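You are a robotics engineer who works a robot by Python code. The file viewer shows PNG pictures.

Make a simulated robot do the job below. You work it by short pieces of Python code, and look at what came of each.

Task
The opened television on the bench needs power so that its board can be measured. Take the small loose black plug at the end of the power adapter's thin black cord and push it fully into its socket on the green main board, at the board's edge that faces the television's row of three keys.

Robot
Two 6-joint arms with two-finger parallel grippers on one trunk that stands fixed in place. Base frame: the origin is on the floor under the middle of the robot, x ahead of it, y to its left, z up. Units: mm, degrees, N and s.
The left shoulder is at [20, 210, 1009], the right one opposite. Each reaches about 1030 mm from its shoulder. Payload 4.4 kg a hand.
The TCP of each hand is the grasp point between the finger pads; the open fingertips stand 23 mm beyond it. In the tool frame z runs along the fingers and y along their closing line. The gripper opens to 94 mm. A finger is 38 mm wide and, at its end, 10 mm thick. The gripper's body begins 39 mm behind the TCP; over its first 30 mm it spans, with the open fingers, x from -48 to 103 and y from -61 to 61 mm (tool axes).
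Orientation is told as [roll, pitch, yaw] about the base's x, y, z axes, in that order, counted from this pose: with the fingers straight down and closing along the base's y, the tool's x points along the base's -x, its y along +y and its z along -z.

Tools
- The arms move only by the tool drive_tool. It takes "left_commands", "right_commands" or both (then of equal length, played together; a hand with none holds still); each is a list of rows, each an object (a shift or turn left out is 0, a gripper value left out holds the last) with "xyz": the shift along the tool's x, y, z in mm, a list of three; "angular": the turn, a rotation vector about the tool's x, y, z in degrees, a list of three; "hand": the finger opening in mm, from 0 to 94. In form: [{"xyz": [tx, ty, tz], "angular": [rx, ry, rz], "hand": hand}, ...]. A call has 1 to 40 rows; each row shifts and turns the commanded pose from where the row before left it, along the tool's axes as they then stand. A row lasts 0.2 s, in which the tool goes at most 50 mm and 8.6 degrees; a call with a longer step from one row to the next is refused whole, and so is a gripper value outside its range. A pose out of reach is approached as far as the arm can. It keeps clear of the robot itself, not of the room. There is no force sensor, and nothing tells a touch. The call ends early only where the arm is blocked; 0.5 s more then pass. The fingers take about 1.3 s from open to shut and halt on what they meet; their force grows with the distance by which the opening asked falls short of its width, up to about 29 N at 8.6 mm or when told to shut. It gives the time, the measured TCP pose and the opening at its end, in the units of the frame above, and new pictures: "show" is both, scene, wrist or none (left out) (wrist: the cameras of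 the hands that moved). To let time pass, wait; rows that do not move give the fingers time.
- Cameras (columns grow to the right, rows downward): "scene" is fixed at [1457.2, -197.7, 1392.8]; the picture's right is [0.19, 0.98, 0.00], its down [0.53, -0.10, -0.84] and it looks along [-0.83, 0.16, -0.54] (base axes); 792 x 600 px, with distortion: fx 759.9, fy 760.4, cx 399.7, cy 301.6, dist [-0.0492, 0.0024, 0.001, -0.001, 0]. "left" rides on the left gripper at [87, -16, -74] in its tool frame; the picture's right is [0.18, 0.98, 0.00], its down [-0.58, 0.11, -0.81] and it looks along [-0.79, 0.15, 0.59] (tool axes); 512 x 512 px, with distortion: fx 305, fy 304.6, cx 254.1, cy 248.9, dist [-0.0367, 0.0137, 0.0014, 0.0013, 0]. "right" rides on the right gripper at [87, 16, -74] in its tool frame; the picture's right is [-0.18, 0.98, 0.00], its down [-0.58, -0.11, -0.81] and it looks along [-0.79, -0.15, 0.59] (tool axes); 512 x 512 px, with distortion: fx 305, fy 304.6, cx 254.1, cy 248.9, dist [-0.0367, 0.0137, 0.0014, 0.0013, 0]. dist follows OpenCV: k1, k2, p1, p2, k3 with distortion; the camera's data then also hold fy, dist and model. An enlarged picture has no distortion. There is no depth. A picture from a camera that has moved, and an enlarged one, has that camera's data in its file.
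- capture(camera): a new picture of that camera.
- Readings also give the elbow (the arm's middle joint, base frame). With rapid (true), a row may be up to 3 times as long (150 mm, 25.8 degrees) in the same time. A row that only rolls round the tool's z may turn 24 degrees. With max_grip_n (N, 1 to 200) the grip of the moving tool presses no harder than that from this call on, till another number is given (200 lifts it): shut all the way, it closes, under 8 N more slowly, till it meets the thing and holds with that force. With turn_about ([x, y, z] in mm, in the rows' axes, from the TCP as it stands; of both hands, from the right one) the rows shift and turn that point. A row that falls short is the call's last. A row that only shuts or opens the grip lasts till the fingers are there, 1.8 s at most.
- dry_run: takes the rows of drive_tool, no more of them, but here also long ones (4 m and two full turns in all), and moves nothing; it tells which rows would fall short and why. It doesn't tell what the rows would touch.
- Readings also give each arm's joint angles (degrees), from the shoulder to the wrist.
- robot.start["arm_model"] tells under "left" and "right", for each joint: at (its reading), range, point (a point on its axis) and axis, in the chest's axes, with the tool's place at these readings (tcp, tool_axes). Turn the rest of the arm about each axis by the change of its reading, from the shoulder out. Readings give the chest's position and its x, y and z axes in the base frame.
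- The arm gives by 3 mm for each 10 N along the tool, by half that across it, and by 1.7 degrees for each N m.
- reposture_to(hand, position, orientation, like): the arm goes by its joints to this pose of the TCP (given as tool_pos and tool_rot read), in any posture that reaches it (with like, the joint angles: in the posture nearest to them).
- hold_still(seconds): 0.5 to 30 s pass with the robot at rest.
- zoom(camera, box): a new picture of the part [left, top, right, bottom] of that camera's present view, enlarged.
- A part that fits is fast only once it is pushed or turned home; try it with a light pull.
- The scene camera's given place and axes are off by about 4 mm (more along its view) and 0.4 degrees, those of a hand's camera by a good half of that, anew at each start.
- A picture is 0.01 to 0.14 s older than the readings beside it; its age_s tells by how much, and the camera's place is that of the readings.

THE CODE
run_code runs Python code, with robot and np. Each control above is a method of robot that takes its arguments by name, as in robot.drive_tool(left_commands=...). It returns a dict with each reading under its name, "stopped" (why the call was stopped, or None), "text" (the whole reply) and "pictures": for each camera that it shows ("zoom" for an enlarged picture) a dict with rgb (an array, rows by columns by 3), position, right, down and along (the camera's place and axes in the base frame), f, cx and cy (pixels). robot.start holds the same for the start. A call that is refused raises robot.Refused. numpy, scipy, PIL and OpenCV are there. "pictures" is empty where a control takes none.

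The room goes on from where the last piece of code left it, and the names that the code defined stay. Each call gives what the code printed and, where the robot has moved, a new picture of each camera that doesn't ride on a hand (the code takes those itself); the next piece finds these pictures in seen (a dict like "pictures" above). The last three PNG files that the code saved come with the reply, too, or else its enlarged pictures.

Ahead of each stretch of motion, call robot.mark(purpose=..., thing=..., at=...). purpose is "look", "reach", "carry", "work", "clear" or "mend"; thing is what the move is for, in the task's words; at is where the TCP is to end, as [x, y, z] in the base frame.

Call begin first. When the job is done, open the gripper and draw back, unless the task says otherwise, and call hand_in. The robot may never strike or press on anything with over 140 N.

Request:
begin()

```text
The code runs in /workdir/runs/start0.
time_s: 0.0
left_tool_pos: [547.1, 260.9, 1100.5]
left_tool_rot: [0.0, 0.0, 0.0]
left_opening: 94.1
left_joint angles: [-11.9, 18.2, 0.0, 107.6, -22.7, 60.6, 24.3]
left_elbow: [201.2, 322.3, 1427.9]
right_tool_pos: [676.9, -278.9, 1112.6]
right_tool_rot: [0.0, -0.1, 0.0]
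right_opening: 94.0
right_joint angles: [-8.5, 32.6, 0.0, 80.5, -21.0, 71.2, 16.1]
right_elbow: [304.5, -298.0, 1371.5]
chest position: [0.3, -0.0, 1010.0]
chest axes: [[1.0, 0.0, 0.0], [0.0, 1.0, 0.0], [0.0, 0.0, 1.0]]
at 0 s; pictures: scene
```

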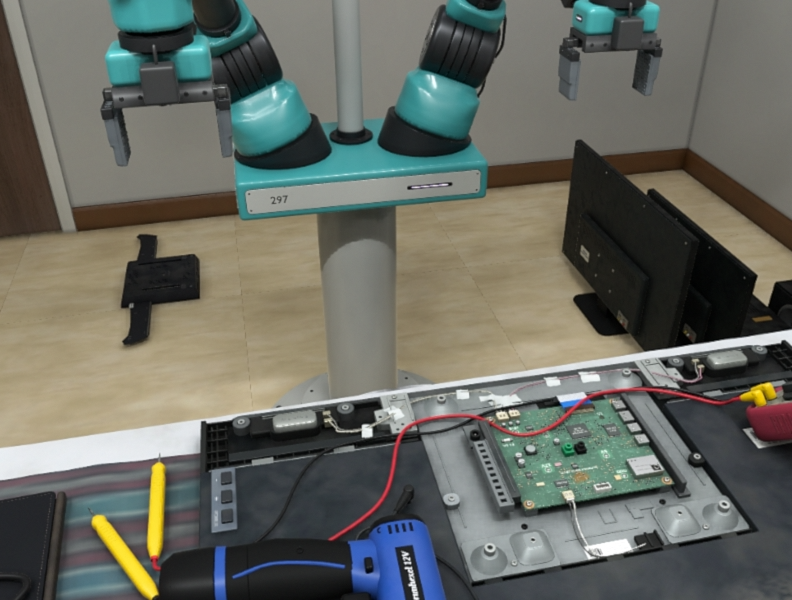

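```python
from PIL import Image
import cv2, json
print(robot.start.keys())
print(robot.start['arm_model'])
def save(p,name):
    Image.fromarray(p['rgb']).save(name)
z1=robot.zoom(camera='scene',box=[330,440,530,590])['pictures']['zoom'];save(z1,'z1.png')
cl=robot.capture(camera='left')['pictures']['left'];save(cl,'l.png')
cr=robot.capture(camera='right')['pictures']['right'];save(cr,'r.png')
for p in (z1,cl,cr): print({k:v for k,v in p.items() if k!='rgb'})
```

```text
dict_keys(['stopped', 'text', 'time_s', 'left_tool_pos', 'left_tool_rot', 'left_opening', 'left_joint angles', 'left_elbow', 'right_tool_pos', 'right_tool_rot', 'right_opening', 'right_joint angles', 'right_elbow', 'chest position', 'chest axes', 'pictures', 'arm_model'])
{'left': {'at': [-11.91, 18.2, 0.0, 107.57, -22.65, 60.55, 24.26], 'range': [[-129.0, 129.0], [-84.0, 118.0], [0.0, 0.0], [2.0, 147.0], [-164.0, 164.0], [-115.0, 115.0], [-172.0, 172.0]], 'point': [[20.0, 148.4, -167.7], [20.0, 209.6, 0.0], [62.9, 246.8, 128.3], [201.0, 321.7, 418.3], [318.6, 286.0, 393.0], [547.5, 260.3, 269.2], [547.5, 260.3, 199.2]], 'axis': [[0.0, 0.3429, 0.9394], [0.2065, 0.9191, -0.3355], [0.0, 0.0, 0.0], [0.2065, 0.9191, -0.3355], [-0.7939, 0.3578, 0.4917], [0.4108, 0.9117, -0.0001], [0.0001, 0.0001, 1.0]], 'slides': [False, False, False, False, False, False, False], 'tcp': [547.5, 260.3, 92.2], 'tool_axes': [[-1.0, 0.0, 0.0001], [0.0, 1.0, -0.0001], [-0.0001, -0.0001, -1.0]]}, 'right': {'at': [-8.48, 32.62, 0.0, 80.48, -20.99, 71.22, 16.06], 'range': [[-129.0, 129.0], [-84.0, 118.0], [0.0, 0.0], [2.0, 147.0], [-164.0, 164.0], [-115.0, 115.0], [-172.0, 172.0]], 'point': [[20.0, -148.4, -167.7], [20.0, -209.6, 0.0], [94.8, -239.7, 114.8], [303.5, -297.4, 363.7], [427.2, -277.0, 361.8], [675.9, -278.9, 280.6], [675.9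, -278.9, 210.6]], 'axis': [[0.0, 0.3429, -0.9394], [-0.1475, 0.9291, 0.3392], [0.0, 0.0, 0.0], [-0.1475, 0.9291, 0.3392], [0.9098, 0.262, -0.3221], [-0.2767, 0.961, 0.0], [-0.0001, 0.0, -1.0]], 'slides': [False, False, False, False, False, False, False], 'tcp': [675.9, -278.9, 103.6], 'tool_axes': [[-1.0, 0.0, 0.0001], [0.0, 1.0, 0.0], [-0.0001, 0.0, -1.0]]}}
{'position': array([1457.2, -197.7, 1392.8]), 'right': array([0.1949, 0.9808, 0.    ]), 'down': array([ 0.5262, -0.1046, -0.8439]), 'along': array([-0.8277,  0.1645, -0.5365]), 'f': 2986.6, 'cx': 275.1, 'cy': -542.9, 'age_s': 0.092}
{'position': array([ 460.3,  243.5, 1173.9]), 'right': array([-1.837e-01,  9.830e-01,  6.000e-04]), 'down': array([0.5807, 0.1081, 0.8069]), 'along': array([ 0.793 ,  0.1486, -0.5907]), 'f': 305.0, 'cx': 254.1, 'cy': 248.9, 'fy': 304.6, 'dist': array([-0.0367,  0.0137,  0.0014,  0.0013,  0.    ]), 'model': 'radial', 'age_s': 0.037}
{'position': array([ 589.2, -264. , 1187.4]), 'right': array([1.831e-01, 9.831e-01, 8.000e-04]), 'down': array([ 0.5818, -0.109 ,  0.806 ]), 'along': array([ 0.7925, -0.1471, -0.592 ]), 'f': 305.0, 'cx': 254.1, 'cy': 248.9, 'fy': 304.6, 'dist': array([-0.0367,  0.0137,  0.0014,  0.0013,  0.    ]), 'model': 'radial', 'age_s': 0.049}
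at 0 s; pictures: z1.png, l.png, r.png
```

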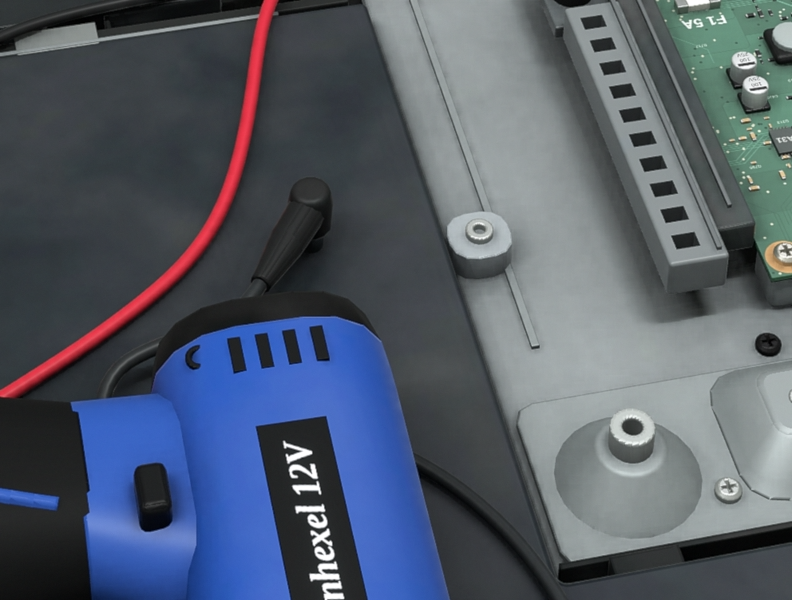

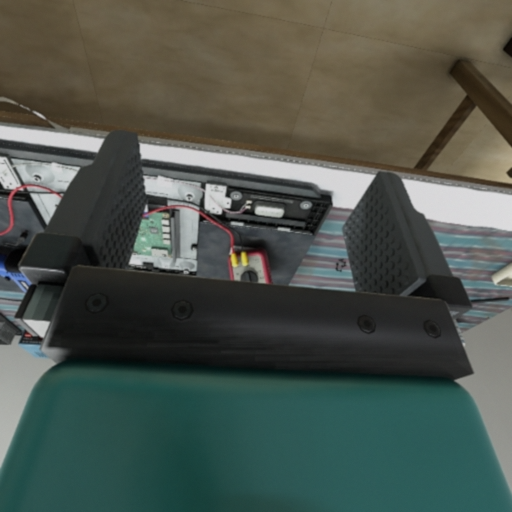

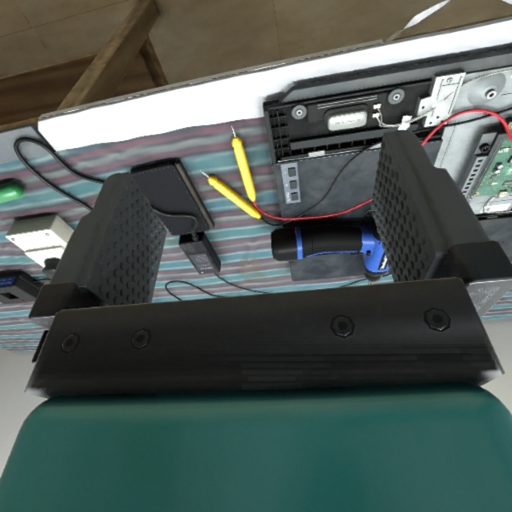

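```python
z1=robot.zoom(camera='scene',box=[370,470,440,530])['pictures']['zoom'];save(z1,'z1.png')
z2=robot.zoom(camera='scene',box=[440,400,580,530])['pictures']['zoom'];save(z2,'z2.png')
z3=robot.zoom(camera='right',box=[382,80,512,230])['pictures']['zoom'];save(z3,'z3.png')
for p in (z1,z2,z3): print({k:v for k,v in p.items() if k!='rgb'},p['rgb'].shape)
```

```text
{'position': array([1457.2, -197.7, 1392.8]), 'right': array([0.1949, 0.9808, 0.    ]), 'down': array([ 0.5262, -0.1046, -0.8439]), 'along': array([-0.8277,  0.1645, -0.5365]), 'f': 7534.4, 'cx': 342.4, 'cy': -1671.4, 'age_s': 0.092} (600, 792, 3)
{'position': array([1457.2, -197.7, 1392.8]), 'right': array([0.1949, 0.9808, 0.    ]), 'down': array([ 0.5262, -0.1046, -0.8439]), 'along': array([-0.8277,  0.1645, -0.5365]), 'f': 3471.9, 'cx': -111.5, 'cy': -449.5, 'age_s': 0.092} (600, 792, 3)
{'position': array([ 589.2, -264. , 1187.4]), 'right': array([1.831e-01, 9.831e-01, 8.000e-04]), 'down': array([ 0.5818, -0.109 ,  0.806 ]), 'along': array([ 0.7925, -0.1471, -0.592 ]), 'f': 1011.1, 'cx': -390.3, 'cy': 575.3, 'age_s': 0.049} (512, 512, 3)
at 0 s; pictures: z1.png, z2.png, z3.png
```

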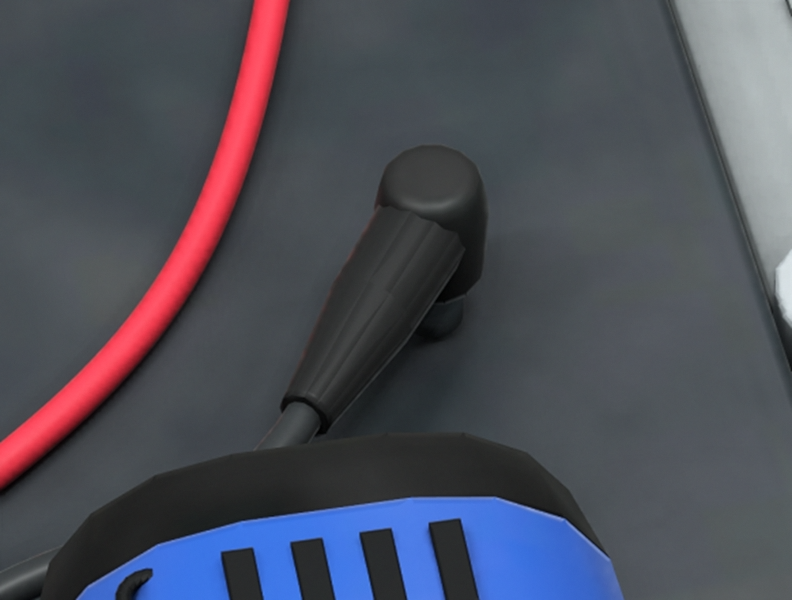

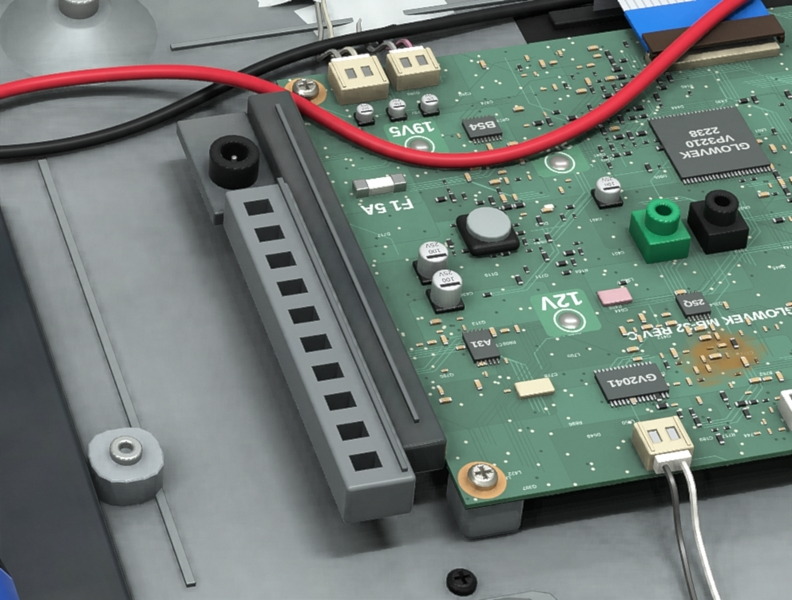

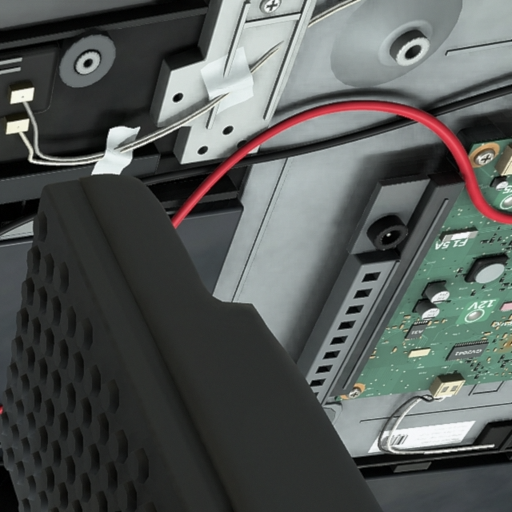

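```python
def zoom(cam,box,name=None):
    p=robot.zoom(camera=cam,box=box)['pictures']['zoom']
    if name: save(p,name)
    return p
def ray(p,u,v):
    if 'dist' in p and p['dist'] is not None and np.any(p['dist']):
        K=np.array([[p['f'],0,p['cx']],[0,p.get('fy',p['f']),p['cy']],[0,0,1.]])
        x,y=cv2.undistortPoints(np.array([[[u,v]]],float),K,np.array(p['dist'],float))[0,0]
    else:
        x=(u-p['cx'])/p['f'];y=(v-p['cy'])/p.get('fy',p['f'])
    d=x*np.array(p['right'])+y*np.array(p['down'])+np.array(p['along'])
    return np.array(p['position'],float),d/np.linalg.norm(d)
def tri(*rays):
    A=np.zeros((3,3));b=np.zeros(3)
    for o,d in rays:
        M=np.eye(3)-np.outer(d,d);A+=M;b+=M@o
    x=np.linalg.solve(A,b)
    return x,[float(np.linalg.norm(np.cross(x-o,d))) for o,d in rays]
def atz(r,z):
    o,d=r;return o+d*(z-o[2])/d[2]
def proj(p,X):
    X=np.array(X,float)-np.array(p['position'])
    x,y,z=X@np.array(p['right']),X@np.array(p['down']),X@np.array(p['along'])
    x/=z;y/=z
    if 'dist' in p and p['dist'] is not None:
        k1,k2,p1,p2,k3=p['dist'];r2=x*x+y*y;f=1+k1*r2+k2*r2*r2
        x,y=x*f+2*p1*x*y+p2*(r2+2*x*x),y*f+p1*(r2+2*y*y)+2*p2*x*y
    return np.array([p['f']*x+p['cx'],p.get('fy',p['f'])*y+p['cy']])
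sS=zoom('scene',[455,415,505,455],'z1.png')
sR=zoom('right',[455,120,512,177],'z2.png')
sL=zoom('left',[0,130,200,330],'z3.png')
```

```text
at 0 s; pictures: z1.png, z2.png, z3.png
```

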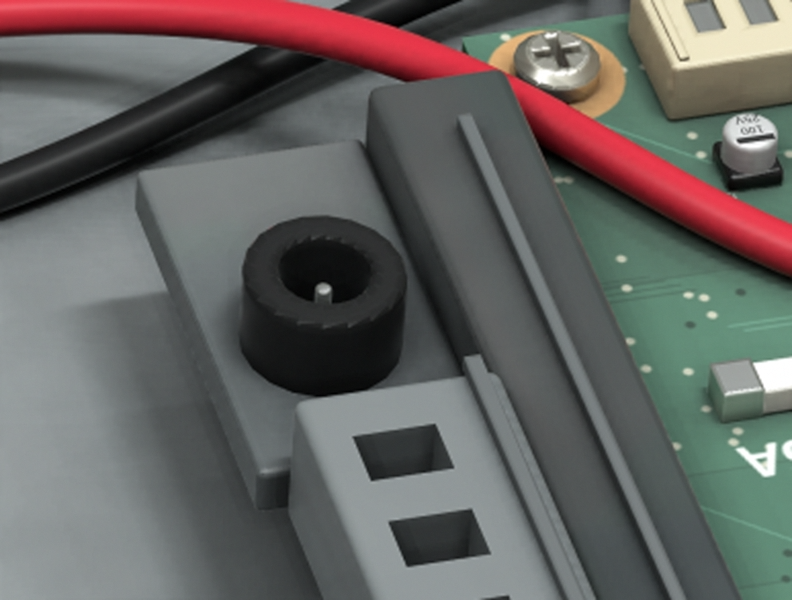

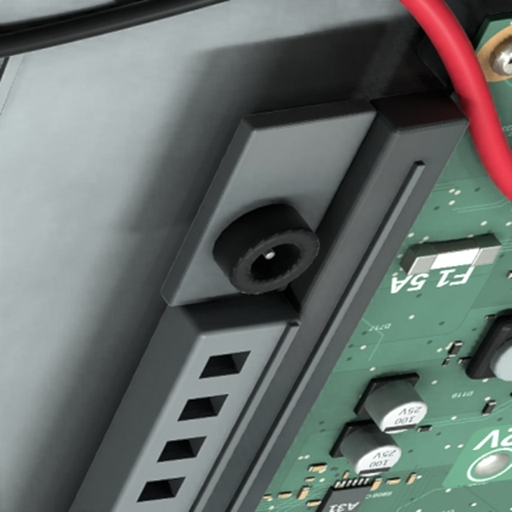

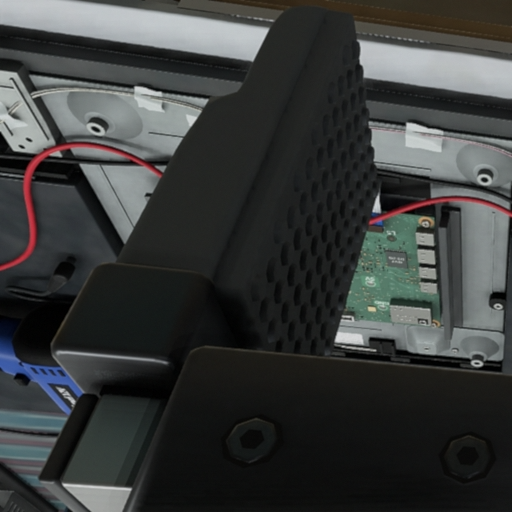

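```python
pL=zoom('left',[0,215,45,260],'z1.png')
pS=zoom('scene',[370,470,440,530])
print(tri(ray(sS,325,270),ray(sR,275,261)))
print(tri(ray(sS,323,289),ray(sR,269,255)))
pL2=zoom('left',[0,150,90,300],'z2.png')
pR=zoom('right',[300,170,420,290],'z3.png')
```

```text
(array([883.29137736,  -3.89808377, 845.23401175]), [1.9822593893021785, 1.9822593893021656])
(array([883.39732358,  -3.98650847, 843.55481801]), [1.9849579263563948, 1.9849579263563462])
at 0 s; pictures: z1.png, z2.png, z3.png
```

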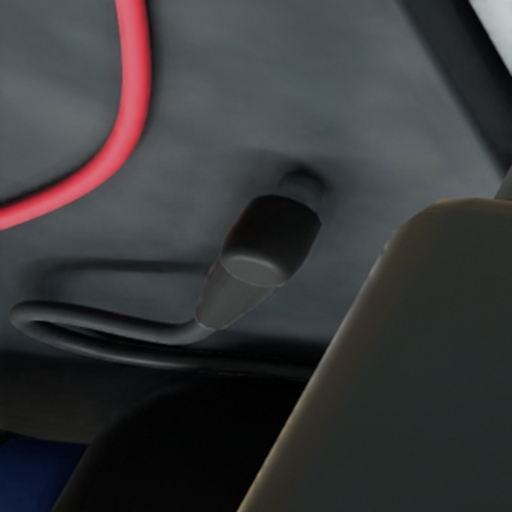

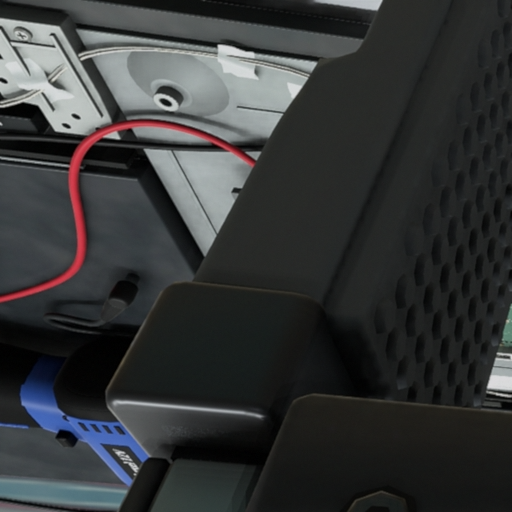

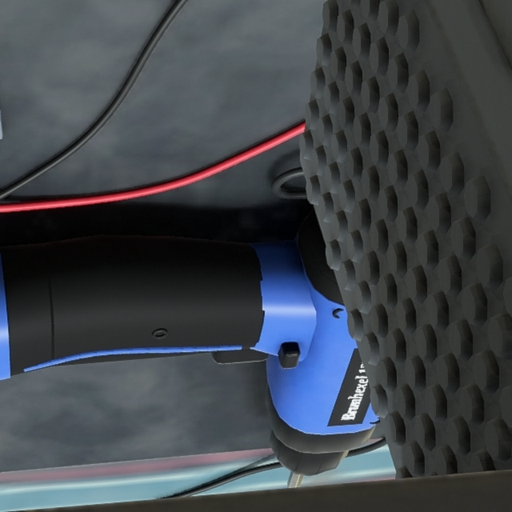

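```python
print('top',tri(ray(pS,432,180),ray(pL,254,268)))
print('tip',tri(ray(pS,437,323),ray(pL,303,184)))
print('tail',tri(ray(pS,304,412),ray(pL,208,322)))
zz=zoom('scene',[300,440,500,600],'z1.png')
zz2=zoom('scene',[0,400,400,600],'z2.png')
zz3=zoom('right',[150,170,400,330],'z3.png')
```

```text
top (array([945.49032946, -85.79165464, 845.02786781]), [1.346974111310605, 1.3469741113107314])
tip (array([946.65451542, -85.93404642, 826.6770249 ]), [0.800513894156669, 0.8005138941566959])
tail (array([ 968.46592397, -103.17804502,  841.21944945]), [1.1669995328342038, 1.1669995328342044])
at 0 s; pictures: z1.png, z2.png, z3.png
```

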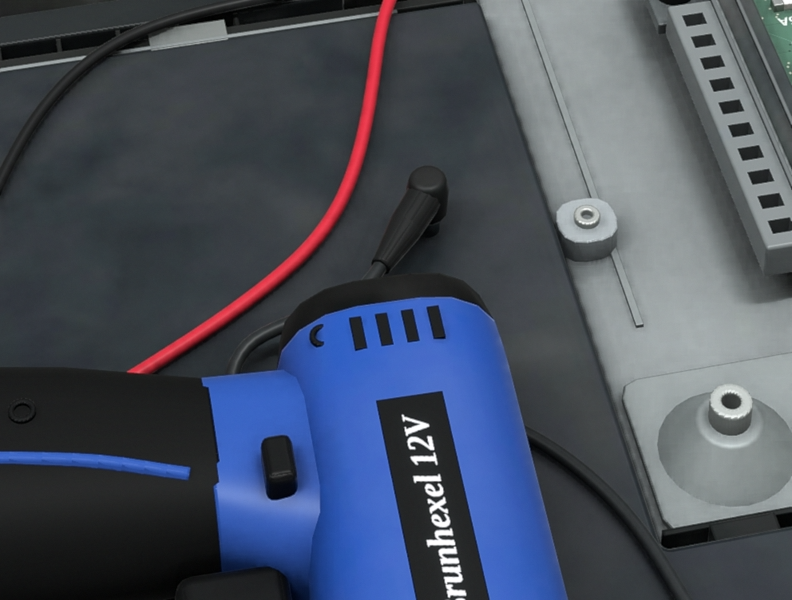

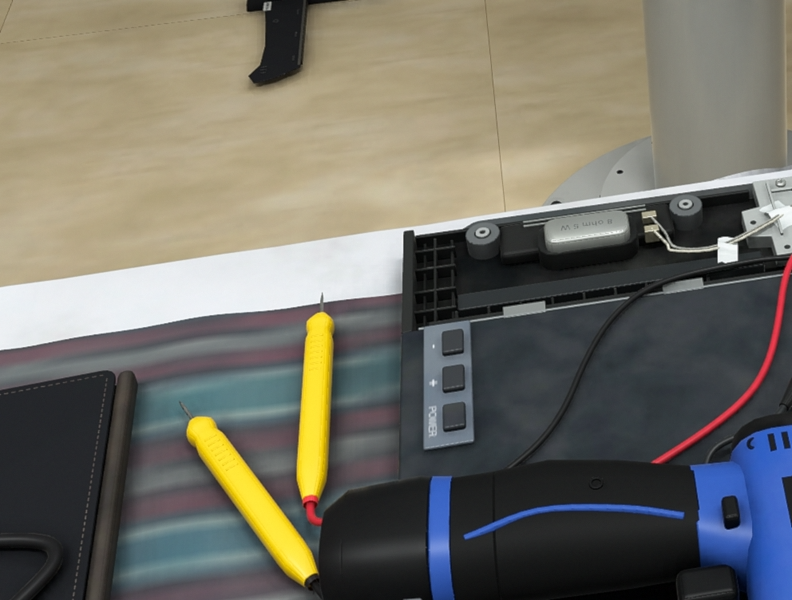

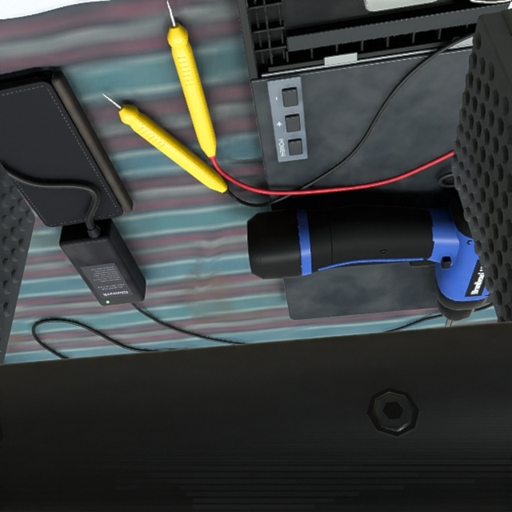

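```python
gR=zoom('scene',[70,20,270,180],'z1.png')
gL=zoom('scene',[530,0,690,120],'z2.png')
gR2=zoom('right',[256,100,512,400],'z3.png')
print(robot.start['text'])
```

```text
time_s: 0.0
left_tool_pos: [547.1, 260.9, 1100.5]
left_tool_rot: [0.0, 0.0, 0.0]
left_opening: 94.1
left_joint angles: [-11.9, 18.2, 0.0, 107.6, -22.7, 60.6, 24.3]
left_elbow: [201.2, 322.3, 1427.9]
right_tool_pos: [676.9, -278.9, 1112.6]
right_tool_rot: [0.0, -0.1, 0.0]
right_opening: 94.0
right_joint angles: [-8.5, 32.6, 0.0, 80.5, -21.0, 71.2, 16.1]
right_elbow: [304.5, -298.0, 1371.5]
chest position: [0.3, -0.0, 1010.0]
chest axes: [[1.0, 0.0, 0.0], [0.0, 1.0, 0.0], [0.0, 0.0, 1.0]]
at 0 s; pictures: z1.png, z2.png, z3.png
```

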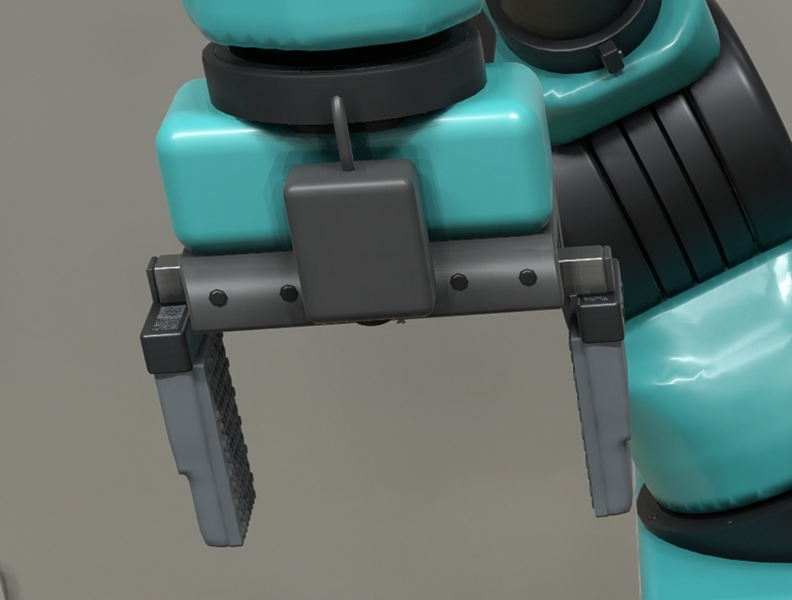

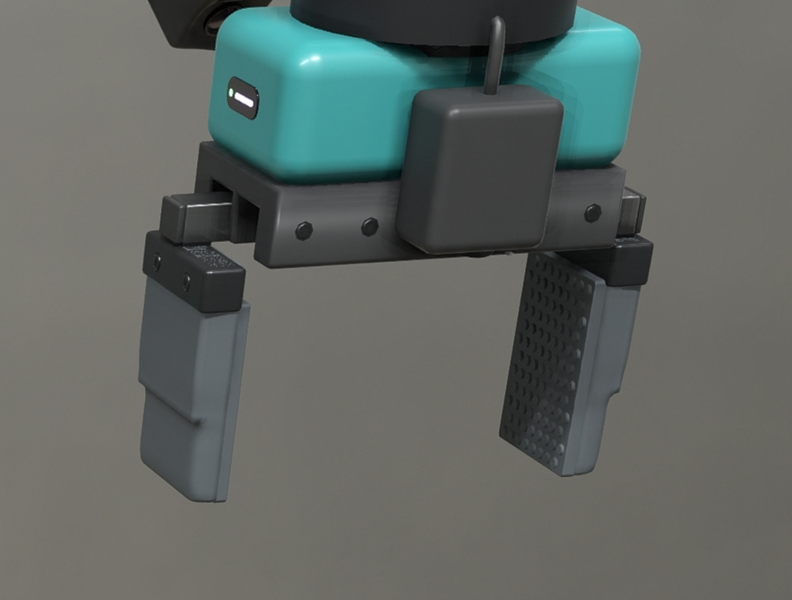

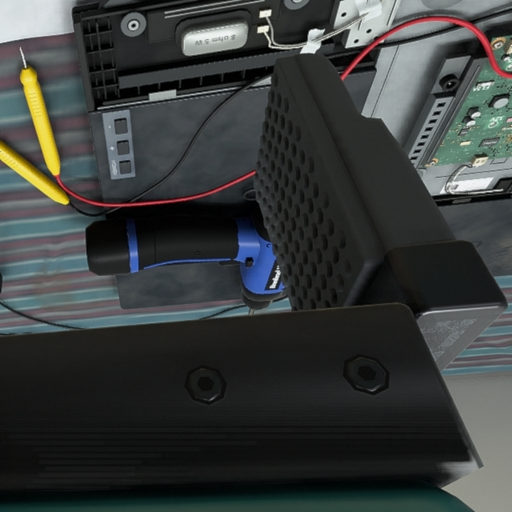

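```python
from scipy.spatial.transform import Rotation as Ro
R0=np.array([[-1,0,0],[0,1,0],[0,0,-1.]])
def Rm(rot): return Ro.from_euler('xyz',rot,degrees=True).as_matrix()@R0
def rot_of(R): return Ro.from_matrix(R@R0.T).as_euler('xyz',degrees=True)
def plane(r,p0,n):
    o,d=r;return o+d*((np.array(p0)-o)@n)/(d@n)
PL=np.array(robot.start['left_tool_pos']);RL=Rm(robot.start['left_tool_rot'])
PR=np.array(robot.start['right_tool_pos']);RR=Rm(robot.start['right_tool_rot'])
for uv in [(500,435),(562,476),(597,282),(528,252)]:
    X=plane(ray(gL,*uv),PL+47*RL[:,1],RL[:,1]);print('L',uv,(RL.T@(X-PL)).round(1))
for uv in [(275,62),(254,185),(300,310),(362,265)]:
    X=plane(ray(gR2,*uv),PR+47*RR[:,1],RR[:,1]);print('R',uv,(RR.T@(X-PR)).round(1))
# body corners
for uv,y in [((270,267),-50),((275,190),-50),((200,145),-50),((420,252),-17),((425,105),-17),((280,180),-52),((300,62),-52),((218,25),-52)]:
    X=plane(ray(gL,*uv),PL+y*RL[:,1],RL[:,1]);print('body',uv,(RL.T@(X-PL)).round(1))
# surroundings of socket
for nm,a,b in [('plate corner',(137,178),(246,116)),('plate c2',(362,142),(368,101)),('bar c1',(371,92),(390,131)),('bar c2',(502,71),(466,121)),('block c',(297,405),(199,333)),('block c2',(497,375),(299,320)),('rib',(465,116),(420,162)),('hole',(403,452),(226,364)),('screw',(557,52),(510,60))]:
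    print(nm,tri(ray(sS,*a),ray(sR,*b)))
```

```text
L (500, 435) [22.3 47.   8.4]
L (562, 476) [-14.9  47.    8.7]
L (597, 282) [-15.2  47.  -42.7]
L (528, 252) [ 23.6  47.  -40.9]
R (275, 62) [21.3 47.  16.9]
R (254, 185) [-14.   47.   16.5]
R (300, 310) [-10.2  47.  -22.4]
R (362, 265) [ 20.8  47.  -32.7]
body (270, 267) [-25.7 -50.  -53.8]
body (275, 190) [-22.8 -50.  -72.1]
body (200, 145) [ 26.5 -50.  -72.3]
body (420, 252) [-40.3 -17.  -59.5]
body (425, 105) [-31.3 -17.  -92.9]
body (280, 180) [-29.3 -52.  -76.1]
body (300, 62) [ -32.   -52.  -104.5]
body (218, 25) [  19.5  -52.  -103.5]
plate corner (array([862.50647166, -11.93700552, 836.72529923]), [2.3849560537483785, 2.3849560537483225])
plate c2 (array([862.80947526,   4.67706341, 837.27124964]), [2.663956264654879, 2.663956264654844])
bar c1 (array([863.94560868,   5.00941438, 843.28168883]), [2.2725623385643297, 2.272562338564445])
bar c2 (array([863.96327366,  14.87956946, 843.59196427]), [2.246175190916025, 2.24617519091587])
block c (array([895.79514552,  -9.57699971, 844.81992468]), [2.0593600658192606, 2.059360065819256])
block c2 (array([895.93073765,   4.78360389, 844.99879916]), [2.194977365726828, 2.1949773657268943])
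rib (array([869.21653746,  10.50241489, 844.6803428 ]), [2.176066079044979, 2.1760660790449546])
hole (array([902.33165352,  -3.70799402, 845.46797326]), [1.8843106790879598, 1.8843106790879034])
screw (array([858.13474473,  20.7259013 , 838.97597856]), [2.744553727144357, 2.744553727144295])
at 0 s; pictures: none, as the robot has not moved
```

```python
from scipy.optimize import least_squares
AM=robot.start['arm_model'];CH=np.array(robot.start['chest position'])
def fk(side,q):
    m=AM[side];R=np.eye(3);t=np.zeros(3)
    for i in range(7):
        a=np.array(m['axis'][i]);
        if not a.any(): continue
        a=a/np.linalg.norm(a);p=np.array(m['point'][i])
        Ri=Ro.from_rotvec(a*np.radians(q[i]-m['at'][i])).as_matrix()
        t=t+R@(p-Ri@p);R=R@Ri
    return R@np.array(m['tcp'])+t+CH, R@np.array(m['tool_axes']).T
idx=[0,1,3,4,5,6]
def ik(side,P,R,q0):
    def f(x):
        q=np.zeros(7);q[idx]=x;p,r=fk(side,q)
        return np.r_[p-P,200*Ro.from_matrix(r@R.T).as_rotvec()]
    s=least_squares(f,np.array(q0,float)[idx]);q=np.zeros(7);q[idx]=s.x
    return q,np.linalg.norm(s.fun)
def Rtool(th,ph):
    th,ph=np.radians([th,ph]);fw=np.array([np.cos(th),np.sin(th),0]);up=np.array([0,0,1.])
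    z=np.sin(ph)*fw-np.cos(ph)*up;x=np.cos(ph)*fw+np.sin(ph)*up
    return np.c_[x,np.cross(z,x),z]
CORN=np.array([-19,0,23.])
for side in ('right','left'):
  for nm,C,ths in (('plug',[946,-86,836],(-25,-30,-37)),('sock',[883,-4,848],(-30,-45,10))):
    for th in ths:
      for ph in (45,50,55):
        R=Rtool(th,ph);P=np.array(C)-R@CORN
        q,e=ik(side,P,R,[0,70,0,30,-20,45,170])
        print(side,nm,th,ph,q.round(0),round(e,1))
```

```text
right plug -25 45 [-12.  77.   0.  51. -79.  41. 269.] 0.0
right plug -25 50 [-11.  76.   0.  56. -92.  41. 280.] 0.0
right plug -25 55 [ -10.   76.    0.   59. -103.   42.  290.] 0.0
right plug -30 45 [-13.  80.   0.  46. -76.  46. 269.] 0.0
right plug -30 50 [-12.  78.   0.  52. -88.  45. 280.] 0.0
right plug -30 55 [-12.  77.   0.  56. -98.  46. 289.] 0.0
right plug -37 45 [-14.  84.   0.  37. -72.  53. 268.] 0.0
right plug -37 50 [-13.  82.   0.  44. -83.  52. 278.] 0.0
right plug -37 55 [-13.  81.   0.  49. -92.  52. 287.] 0.0
right sock -30 45 [-19.  73.   0.  64. -84.  48. 286.] 0.0
right sock -30 50 [-19.  73.   0.  67. -93.  50. 293.] 0.0
right sock -30 55 [ -18.   73.    0.   69. -101.   52.  300.] 0.0
right sock -45 45 [-21.  79.   0.  51. -74.  61. 286.] 0.0
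right sock -45 50 [-21.  79.   0.  54. -81.  62. 292.] 0.0
right sock -45 55 [-21.  79.   0.  56. -87.  64. 297.] 0.0
right sock 10 45 [ -11.   66.    0.   77. -108.   16.  276.] 0.0
right sock 10 50 [  -9.   65.    0.   78. -131.   17.  297.] 0.0
right sock 10 55 [  -8.   65.    0.   78. -149.   19.  313.] 0.0
left plug -25 45 [-20.  88.   0.  25. -21.  30. 182.] 0.0
left plug -25 50 [-19.  82.   0.  40. -32.  16. 193.] 0.0
left plug -25 55 [ -12.   79.    0.   53. -116.    2.  273.] 0.0
left plug -30 45 [-19.  91.   0.  14. -11.  37. 169.] 0.7
left plug -30 50 [-19.  84.   0.  33. -13.  21. 171.] 0.0
left plug -30 55 [-18.  81.   0.  41. -13.  11. 172.] 0.0
left plug -37 45 [-18.  91.   0.  12.  -3.  40. 157.] 5.8
left plug -37 50 [-18.  87.   0.  23.   2.  30. 152.] 0.0
left plug -37 55 [-17.  83.   0.  30.  10.  22. 145.] 0.0
left sock -30 45 [-15.  67.   0.  68. -30.   8. 186.] 0.0
left sock -30 50 [-15.  66.   0.  69. -20.   3. 176.] 3.8
left sock -30 55 [-15.  66.   0.  69.  -4.  -2. 160.] 0.0
left sock -45 45 [-13.  69.   0.  53.  14.  26. 132.] 0.0
left sock -45 50 [-12.  68.   0.  54.  26.  23. 120.] 0.0
left sock -45 55 [-11.  68.   0.  55.  40.  21. 106.] 0.0
left sock 10 45 [-16.  69.   0.  73. -96.  33. 282.] 0.0
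left sock 10 50 [ -15.   68.    0.   75. -109.   34.  294.] 0.0
left sock 10 55 [ -14.   68.    0.   77. -120.   37.  303.] 0.0
at 0 s; pictures: none, as the robot has not moved
```

```python
from scipy.spatial.transform import Slerp
cmd={'P':PR.copy(),'R':RR.copy()}
def rows_from(poses,hands=None,P=None,R=None):
    P=cmd['P'] if P is None else P;R=cmd['R'] if R is None else R
    rows=[]
    for i,(p,r) in enumerate(poses):
        row={'xyz':(R.T@(p-P)).tolist(),'angular':Ro.from_matrix(R.T@r).as_rotvec(degrees=True).tolist()}
        if hands is not None and hands[i] is not None: row['hand']=float(hands[i])
        rows.append(row);P,R=p,r
    return rows
def drive(poses,hands=None,**kw):
    global last
    last=robot.drive_tool(right_commands=rows_from(poses,hands),**kw)
    cmd['P'],cmd['R']=poses[-1][0].copy(),poses[-1][1].copy()
    Pm=np.array(last['right_tool_pos']);Rr=Rm(last['right_tool_rot'])
    print('stopped',last['stopped'],'t',last['time_s'],'P',Pm,'err',(Pm-cmd['P']).round(2),'roterr',Ro.from_matrix(Rr@cmd['R'].T).as_rotvec(degrees=True).round(2),'open',last['right_opening'],'q',last['right_joint angles'])
    return last
def ease(n):
    s=np.linspace(0,1,n+1)[1:];return s*s*(3-2*s)*0.6+0.4*s
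for z in (850,865,880): print('drill back',z,atz(ray(zz,400,275),z).round(0),atz(ray(zz,300,312),z).round(0),atz(ray(zz,480,300),z).round(0))
print('vent',tri(ray(zz,317,335),ray(pR,338,313)))
print('red arch',tri(ray(robot.start['pictures']['scene'],450,417),ray(z3,345,107)))
TH,PH=-37,48
Rg=Rtool(TH,PH)
Ph=np.array([946,-86,836+50])-Rg@CORN
poses=[]
S=ease(24)
for s in S:
    th=-180+(TH+180)*s; ph=PH*s**1.5
    # position: curve ending in a descent
    a=PR;b=np.array([800,-190,1100.]);c=Ph+np.array([-15,-5,90]);d=Ph
    p=(1-s)**3*a+3*(1-s)**2*s*b+3*(1-s)*s*s*c+s**3*d
    poses.append((p,None))
sl=Slerp([0,1],Ro.from_matrix([RR,Rg]))
poses=[(p,sl(s).as_matrix()) for (p,_),s in zip(poses,S)]
q=np.array(robot.start['right_joint angles'],float)
for p,r in poses:
    q,e=ik('right',p,r,q);print(p.round(0),r[:,2].round(2),q.round(0),round(e,1))
rows=rows_from(poses)
print(max(np.linalg.norm(r['xyz']) for r in rows),max(np.linalg.norm(r['angular']) for r in rows))
print(robot.dry_run(right_commands=rows)['text'])
```

```text
drill back 850 [ 980. -101.  850.] [ 986. -128.  850.] [991. -83. 850.]
drill back 865 [ 993. -104.  865.] [ 999. -130.  865.] [1004.  -87.  865.]
drill back 880 [1006. -107.  880.] [1012. -132.  880.] [1017.  -90.  880.]
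vent (array([1021.51529971, -130.47750386,  881.5426191 ]), [1.3938269269600643, 1.3938269269600885])
red arch (array([836.00417607, -23.52411348, 826.28533468]), [7.726558493431126, 7.726558493431172])
[ 684. -274. 1112.] [-0.   -0.02 -1.  ] [ -9.  34.   0.  79. -22.  72.  14.] 0.0
[ 694. -267. 1110.] [-0.01 -0.05 -1.  ] [-10.  36.   0.  77. -23.  73.  12.] 0.0
[ 705. -259. 1108.] [-0.02 -0.08 -1.  ] [-10.  38.   0.  75. -25.  75.   9.] 0.0
[ 718. -249. 1105.] [-0.02 -0.12 -0.99] [-11.  40.   0.  72. -27.  77.   5.] 0.0
[ 732. -238. 1102.] [-0.02 -0.16 -0.99] [-12.  43.   0.  69. -29.  78.   1.] 0.0
[ 748. -227. 1097.] [-0.02 -0.21 -0.98] [-13.  46.   0.  65. -31.  80.  -4.] 0.0
[ 765. -214. 1091.] [-0.01 -0.25 -0.97] [-14.  49.   0.  62. -34.  81.  -9.] 0.0
[ 782. -201. 1083.] [ 0.01 -0.3  -0.95] [-15.  52.   0.  58. -37.  83. -15.] 0.0
[ 799. -188. 1075.] [ 0.03 -0.35 -0.94] [-15.  56.   0.  53. -40.  84. -21.] 0.0
[ 817. -175. 1065.] [ 0.06 -0.4  -0.92] [-16.  60.   0.  49. -43.  84. -28.] 0.0
[ 834. -162. 1055.] [ 0.09 -0.44 -0.9 ] [-17.  64.   0.  44. -46.  85. -35.] 0.0
[ 850. -150. 1043.] [ 0.13 -0.47 -0.87] [-17.  68.   0.  39. -49.  84. -42.] 0.0
[ 866. -138. 1031.] [ 0.18 -0.5  -0.85] [-17.  72.   0.  33. -52.  84. -50.] 0.0
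[ 880. -127. 1018.] [ 0.22 -0.52 -0.82] [-18.  77.   0.  26. -54.  84. -59.] 0.0
[ 893. -118. 1005.] [ 0.27 -0.54 -0.8 ] [-18.  81.   0.  20. -56.  82. -67.] 1.6
[ 904. -109.  993.] [ 0.32 -0.54 -0.78] [-18.  82.   0.  20. -59.  79. -72.] 2.9
[ 914. -102.  980.] [ 0.37 -0.54 -0.75] [-18.  83.   0.  21. -61.  75. -77.] 3.2
[922. -96. 968.] [ 0.42 -0.53 -0.73] [-17.  84.   0.  21. -62.  72. -81.] 2.6
[928. -92. 956.] [ 0.46 -0.52 -0.72] [-17.  85.   0.  21. -64.  69. -86.] 1.2
[933. -88. 946.] [ 0.5  -0.51 -0.7 ] [-17.  84.   0.  27. -66.  65. -87.] 0.0
[937. -86. 936.] [ 0.53 -0.49 -0.69] [-16.  82.   0.  32. -69.  61. -87.] 0.0
[940. -85. 928.] [ 0.56 -0.48 -0.68] [-16.  81.   0.  36. -72.  58. -88.] 0.0
[941. -84. 921.] [ 0.58 -0.46 -0.67] [-15.  80.   0.  39. -74.  56. -89.] 0.0
[943. -83. 916.] [ 0.59 -0.45 -0.67] [-15.  79.   0.  41. -76.  54. -89.] 0.0
23.886533133145814 7.912580479541134
right hand would fall short: row 16 (row 16: the arm is stretched; short by 20.0 mm and 7.0 degrees; another posture of the arm reaches the last pose)
at 0 s; pictures: scene
```

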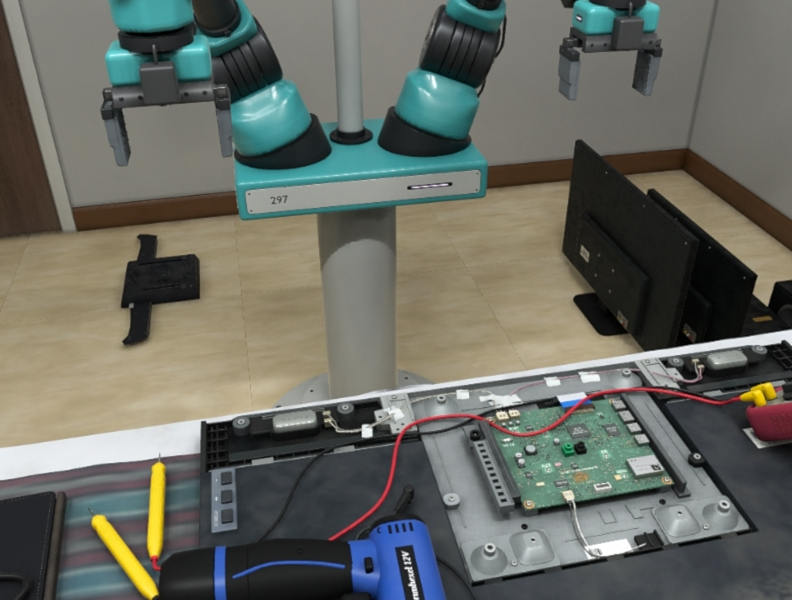

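```python
q0=np.array(AM['right']['at']);q1,_=ik('right',Ph,Rg,q)
p0,r0=fk('right',q0)
poses=[]
S=ease(24)
for s in S:
    qq=q0+(q1-q0)*s
    p,r=fk('right',qq)
    p=p+(1-s)*(PR-p0)
    poses.append((p,Ro.from_matrix(r).as_matrix()))
poses[-1]=(Ph,Rg)
for p,r in poses[::2]: print(p.round(0),r[:,2].round(2),r[:,0].round(2),'cam',(p+r@[103,16,-60]).round(0))
rows=rows_from(poses)
print(max(np.linalg.norm(r['xyz']) for r in rows),max(np.linalg.norm(r['angular']) for r in rows))
print(robot.dry_run(right_commands=rows)['text'])
```

```text
[ 684. -277. 1109.] [ 0.01 -0.02 -1.  ] [-1.   -0.05 -0.01] cam [ 580. -265. 1168.]
[ 706. -273. 1100.] [ 0.04 -0.06 -1.  ] [-0.98 -0.17 -0.02] cam [ 599. -271. 1157.]
[ 733. -265. 1088.] [ 0.07 -0.12 -0.99] [-0.94 -0.34 -0.03] cam [ 627. -279. 1142.]
[ 765. -254. 1072.] [ 0.12 -0.18 -0.98] [-0.85 -0.53 -0.01] cam [ 662. -285. 1127.]
[ 798. -239. 1054.] [ 0.18 -0.24 -0.95] [-0.7  -0.71  0.05] cam [ 704. -288. 1112.]
[ 830. -221. 1034.] [ 0.24 -0.3  -0.92] [-0.51 -0.85  0.14] cam [ 750. -284. 1099.]
[ 860. -199. 1013.] [ 0.31 -0.35 -0.88] [-0.28 -0.92  0.27] cam [ 798. -270. 1088.]
[ 886. -175.  991.] [ 0.38 -0.39 -0.84] [-0.06 -0.91  0.4 ] cam [ 843. -248. 1077.]
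[ 907. -151.  970.] [ 0.44 -0.42 -0.79] [ 0.15 -0.84  0.53] cam [ 882. -217. 1067.]
[ 923. -127.  950.] [ 0.5  -0.44 -0.75] [ 0.32 -0.71  0.63] cam [ 913. -182. 1056.]
[ 934. -106.  933.] [ 0.55 -0.45 -0.71] [ 0.44 -0.57  0.7 ] cam [ 935. -149. 1046.]
[940. -89. 920.] [ 0.58 -0.45 -0.68] [ 0.51 -0.45  0.73] cam [ 948. -121. 1036.]
21.388959292306374 8.06330302058099
every row is in reach
at 0 s; pictures: scene
```

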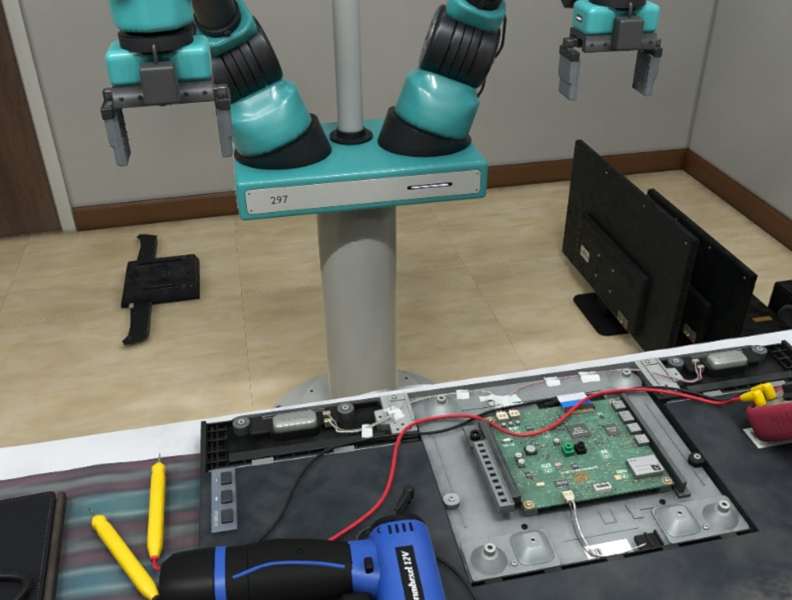

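```python
camP=RR.T@(cr['position']-PR);camR=RR.T@np.c_[cr['right'],cr['down'],cr['along']]
def camat(P,R):
    d=dict(cr);d['position']=P+R@camP;M=R@camR;d['right'],d['down'],d['along']=M.T;return d
for i,(p,r) in enumerate(poses):
    c=camat(p,r);print(i,c['position'].round(0),proj(c,[946,-86,838]).round(0),proj(c,[883,-4,845]).round(0))
ref0={}
ref0['fR1']=zoom('right',[355,110,440,195],'z1.png')
ref0['fR2']=zoom('right',[95,160,180,245],'z2.png')
ref0['b']=zoom('right',[427,70,512,155])
ref0['b2']=zoom('right',[427,140,512,225],'z3.png')
ref0['sg']=zoom('scene',[100,85,240,185])
```

```text
0 [ 596. -265. 1183.] [405. 190.] [483. 154.]
1 [ 604. -267. 1178.] [399. 193.] [478. 160.]
2 [ 614. -269. 1172.] [391. 195.] [472. 168.]
3 [ 626. -271. 1165.] [383. 199.] [465. 177.]
4 [ 640. -273. 1157.] [374. 202.] [457. 188.]
5 [ 656. -274. 1150.] [364. 206.] [448. 199.]
6 [ 674. -275. 1141.] [354. 209.] [439. 211.]
7 [ 693. -275. 1133.] [344. 213.] [428. 225.]
8 [ 713. -274. 1126.] [333. 217.] [416. 238.]
9 [ 734. -271. 1118.] [323. 221.] [404. 252.]
10 [ 755. -266. 1111.] [312. 225.] [390. 266.]
11 [ 777. -260. 1104.] [302. 228.] [376. 280.]
12 [ 799. -251. 1097.] [292. 231.] [361. 293.]
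13 [ 820. -240. 1090.] [282. 233.] [346. 306.]
14 [ 839. -228. 1084.] [274. 234.] [330. 317.]
15 [ 858. -213. 1078.] [267. 235.] [316. 328.]
16 [ 874. -197. 1071.] [261. 234.] [302. 337.]
17 [ 889. -181. 1065.] [258. 232.] [289. 346.]
18 [ 901. -164. 1058.] [256. 230.] [277. 353.]
19 [ 912. -148. 1052.] [257. 227.] [268. 359.]
20 [ 920. -133. 1046.] [259. 224.] [260. 365.]
21 [ 927. -119. 1040.] [263. 222.] [254. 369.]
22 [ 932. -107. 1035.] [268. 219.] [250. 372.]
23 [ 936.  -97. 1031.] [272. 217.] [247. 375.]
at 0 s; pictures: z1.png, z2.png, z3.png
```

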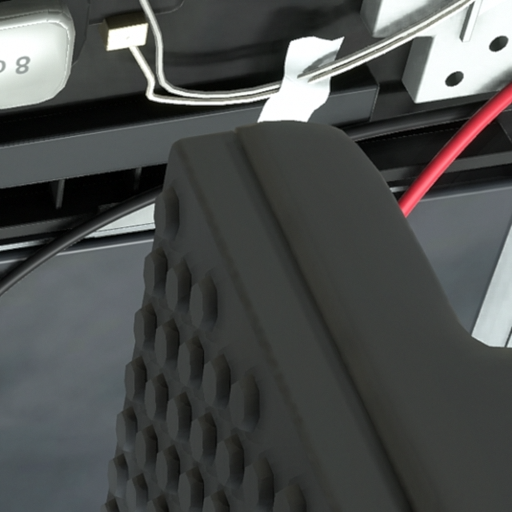

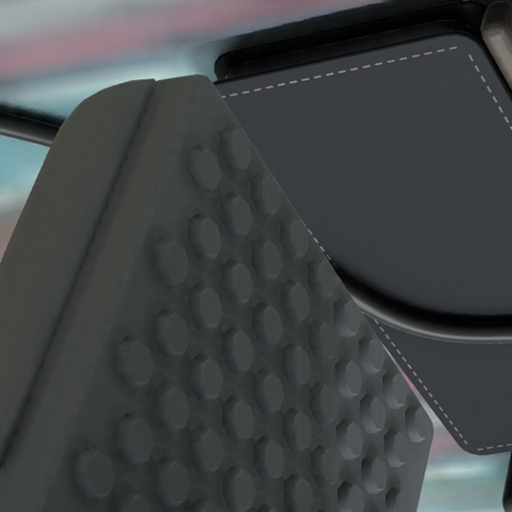

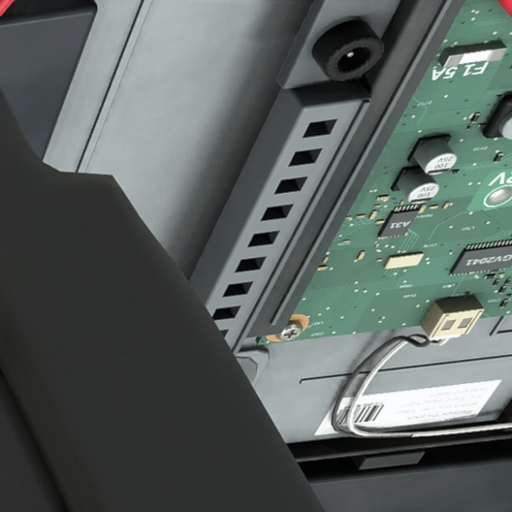

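```python
def path_pose(s):
    p,r=fk('right',q0+(q1-q0)*s);return p+(1-s)*(PR-p0),Ro.from_matrix(r).as_matrix()
robot.mark(purpose='reach',thing='small black plug',at=(np.array([946,-86,836])-Rg@CORN).round().tolist())
drive([path_pose(s*0.52) for s in ease(13)])
def snap(cam,box,name=None):
    p=zoom(cam,box,name);p['P']=np.array(last['right_tool_pos']);p['R']=Rm(last['right_tool_rot']);return p
c1=robot.capture(camera='right')['pictures']['right'];save(c1,'r.png')
u,v=proj(c1,[955,-92,838])
p1=snap('right',[int(u-42),int(v-42),int(u+43),int(v+43)],'z1.png')
```

```text
stopped None t 3.1 P [ 849.9 -205.1 1018.4] err [-1.27  1.39 -1.46] roterr [-0.19  0.17 -0.02] open 94.0 q [-12.0, 56.9, 0.0, 60.1, -49.4, 62.3, -38.7]
at 3 s; pictures: scene, r.png, z1.png
```

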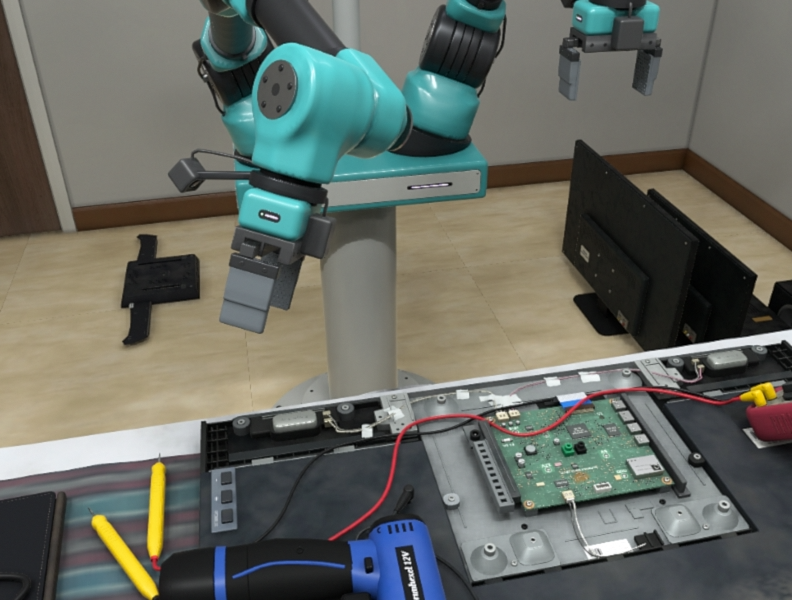

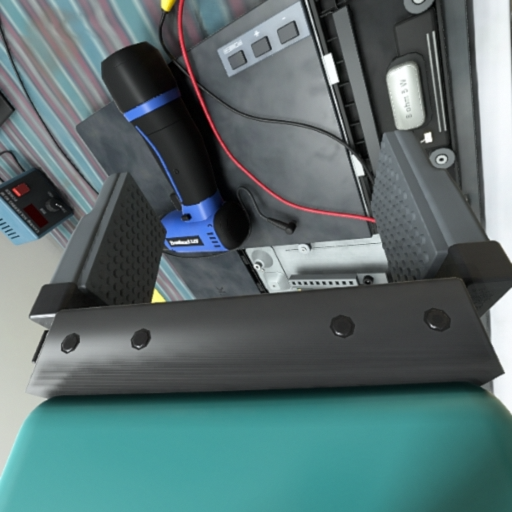

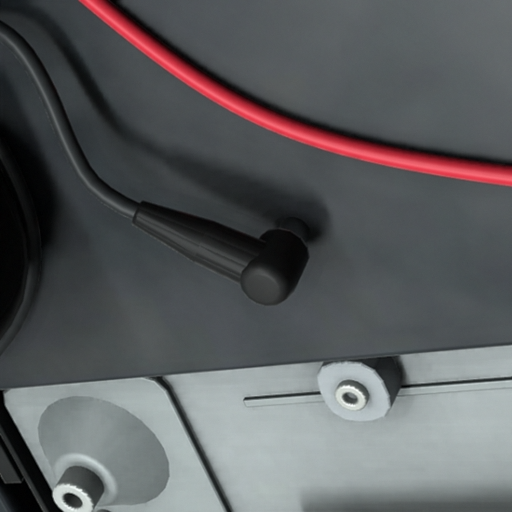

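```python
P1,R1=np.array(last['right_tool_pos']),Rm(last['right_tool_rot'])
p1b=snap('right',[258,200,308,250],'z1.png')
s1=snap('right',[300,225,385,310],'z2.png')
g1=snap('scene',[200,230,340,336],'z3.png')
```

```text
at 3 s; pictures: z1.png, z2.png, z3.png
```

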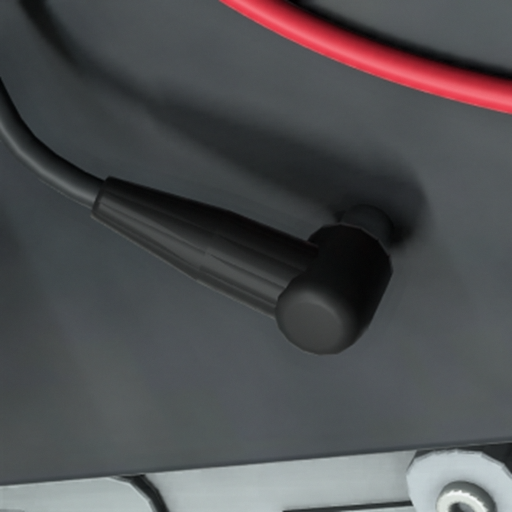

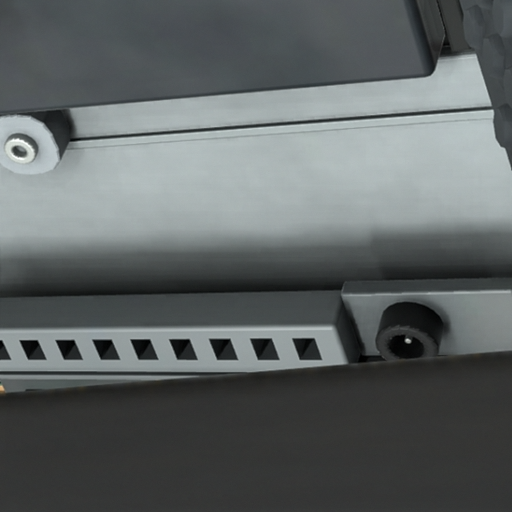

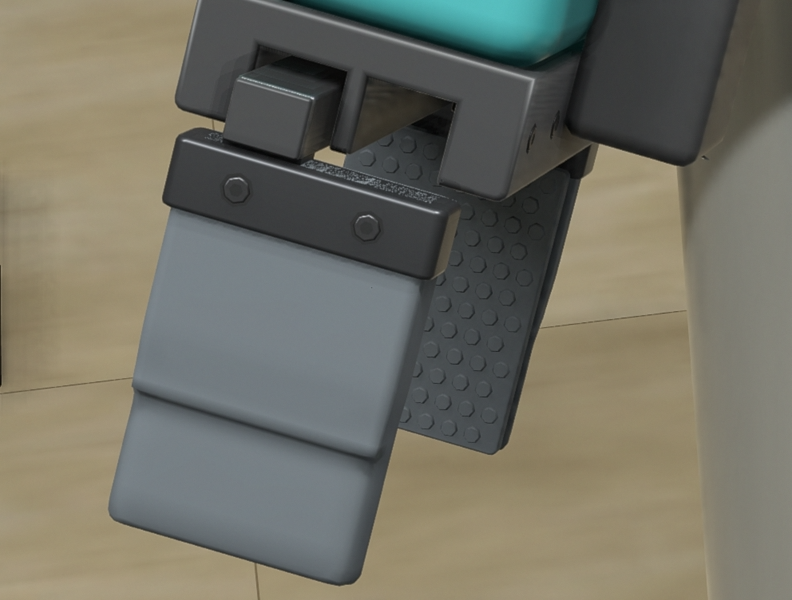

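```python
print(tri(ray(pS,432,178),ray(pL,254,268),ray(p1b,316,320)))
print(tri(ray(pS,438,321),ray(pL,303,184),ray(p1b,366,228)))
print(tri(ray(pS,304,412),ray(pL,208,322),ray(p1b,101,198)))
S=ease(12)
poses=[path_pose(0.52+0.48*s) for s in S];poses[-1]=(Ph,Rg)
drive(poses,hands=[94-(94-34)*min(1,s*1.3) for s in S])
P2,R2=np.array(last['right_tool_pos']),Rm(last['right_tool_rot'])
c2=robot.capture(camera='right')['pictures']['right'];save(c2,'r.png')
u,v=proj(c2,[955,-92,838])
p2=snap('right',[int(u-42),int(v-42),int(u+43),int(v+43)],'z1.png')
g2=snap('scene',[330,390,490,540],'z2.png')
```

```text
(array([948.85790846, -88.04302514, 845.30243641]), [3.174236700255542, 2.8774402887097934, 3.52244703097347])
(array([949.70084578, -87.93178103, 826.93586608]), [2.847547085929271, 2.393881483714809, 3.341624131352537])
(array([ 971.41150676, -105.3174045 ,  841.41497514]), [2.7663764110731255, 2.5418446993769788, 3.2148112381044127])
stopped None t 6.0 P [941.  -82.7 915.1] err [-1.5   0.66 -0.41] roterr [-0.05  0.16  0.25] open 33.9 q [-15.1, 79.0, 0.0, 42.0, -75.6, 53.8, -89.1]
at 6 s; pictures: scene, r.png, z1.png, z2.png
```

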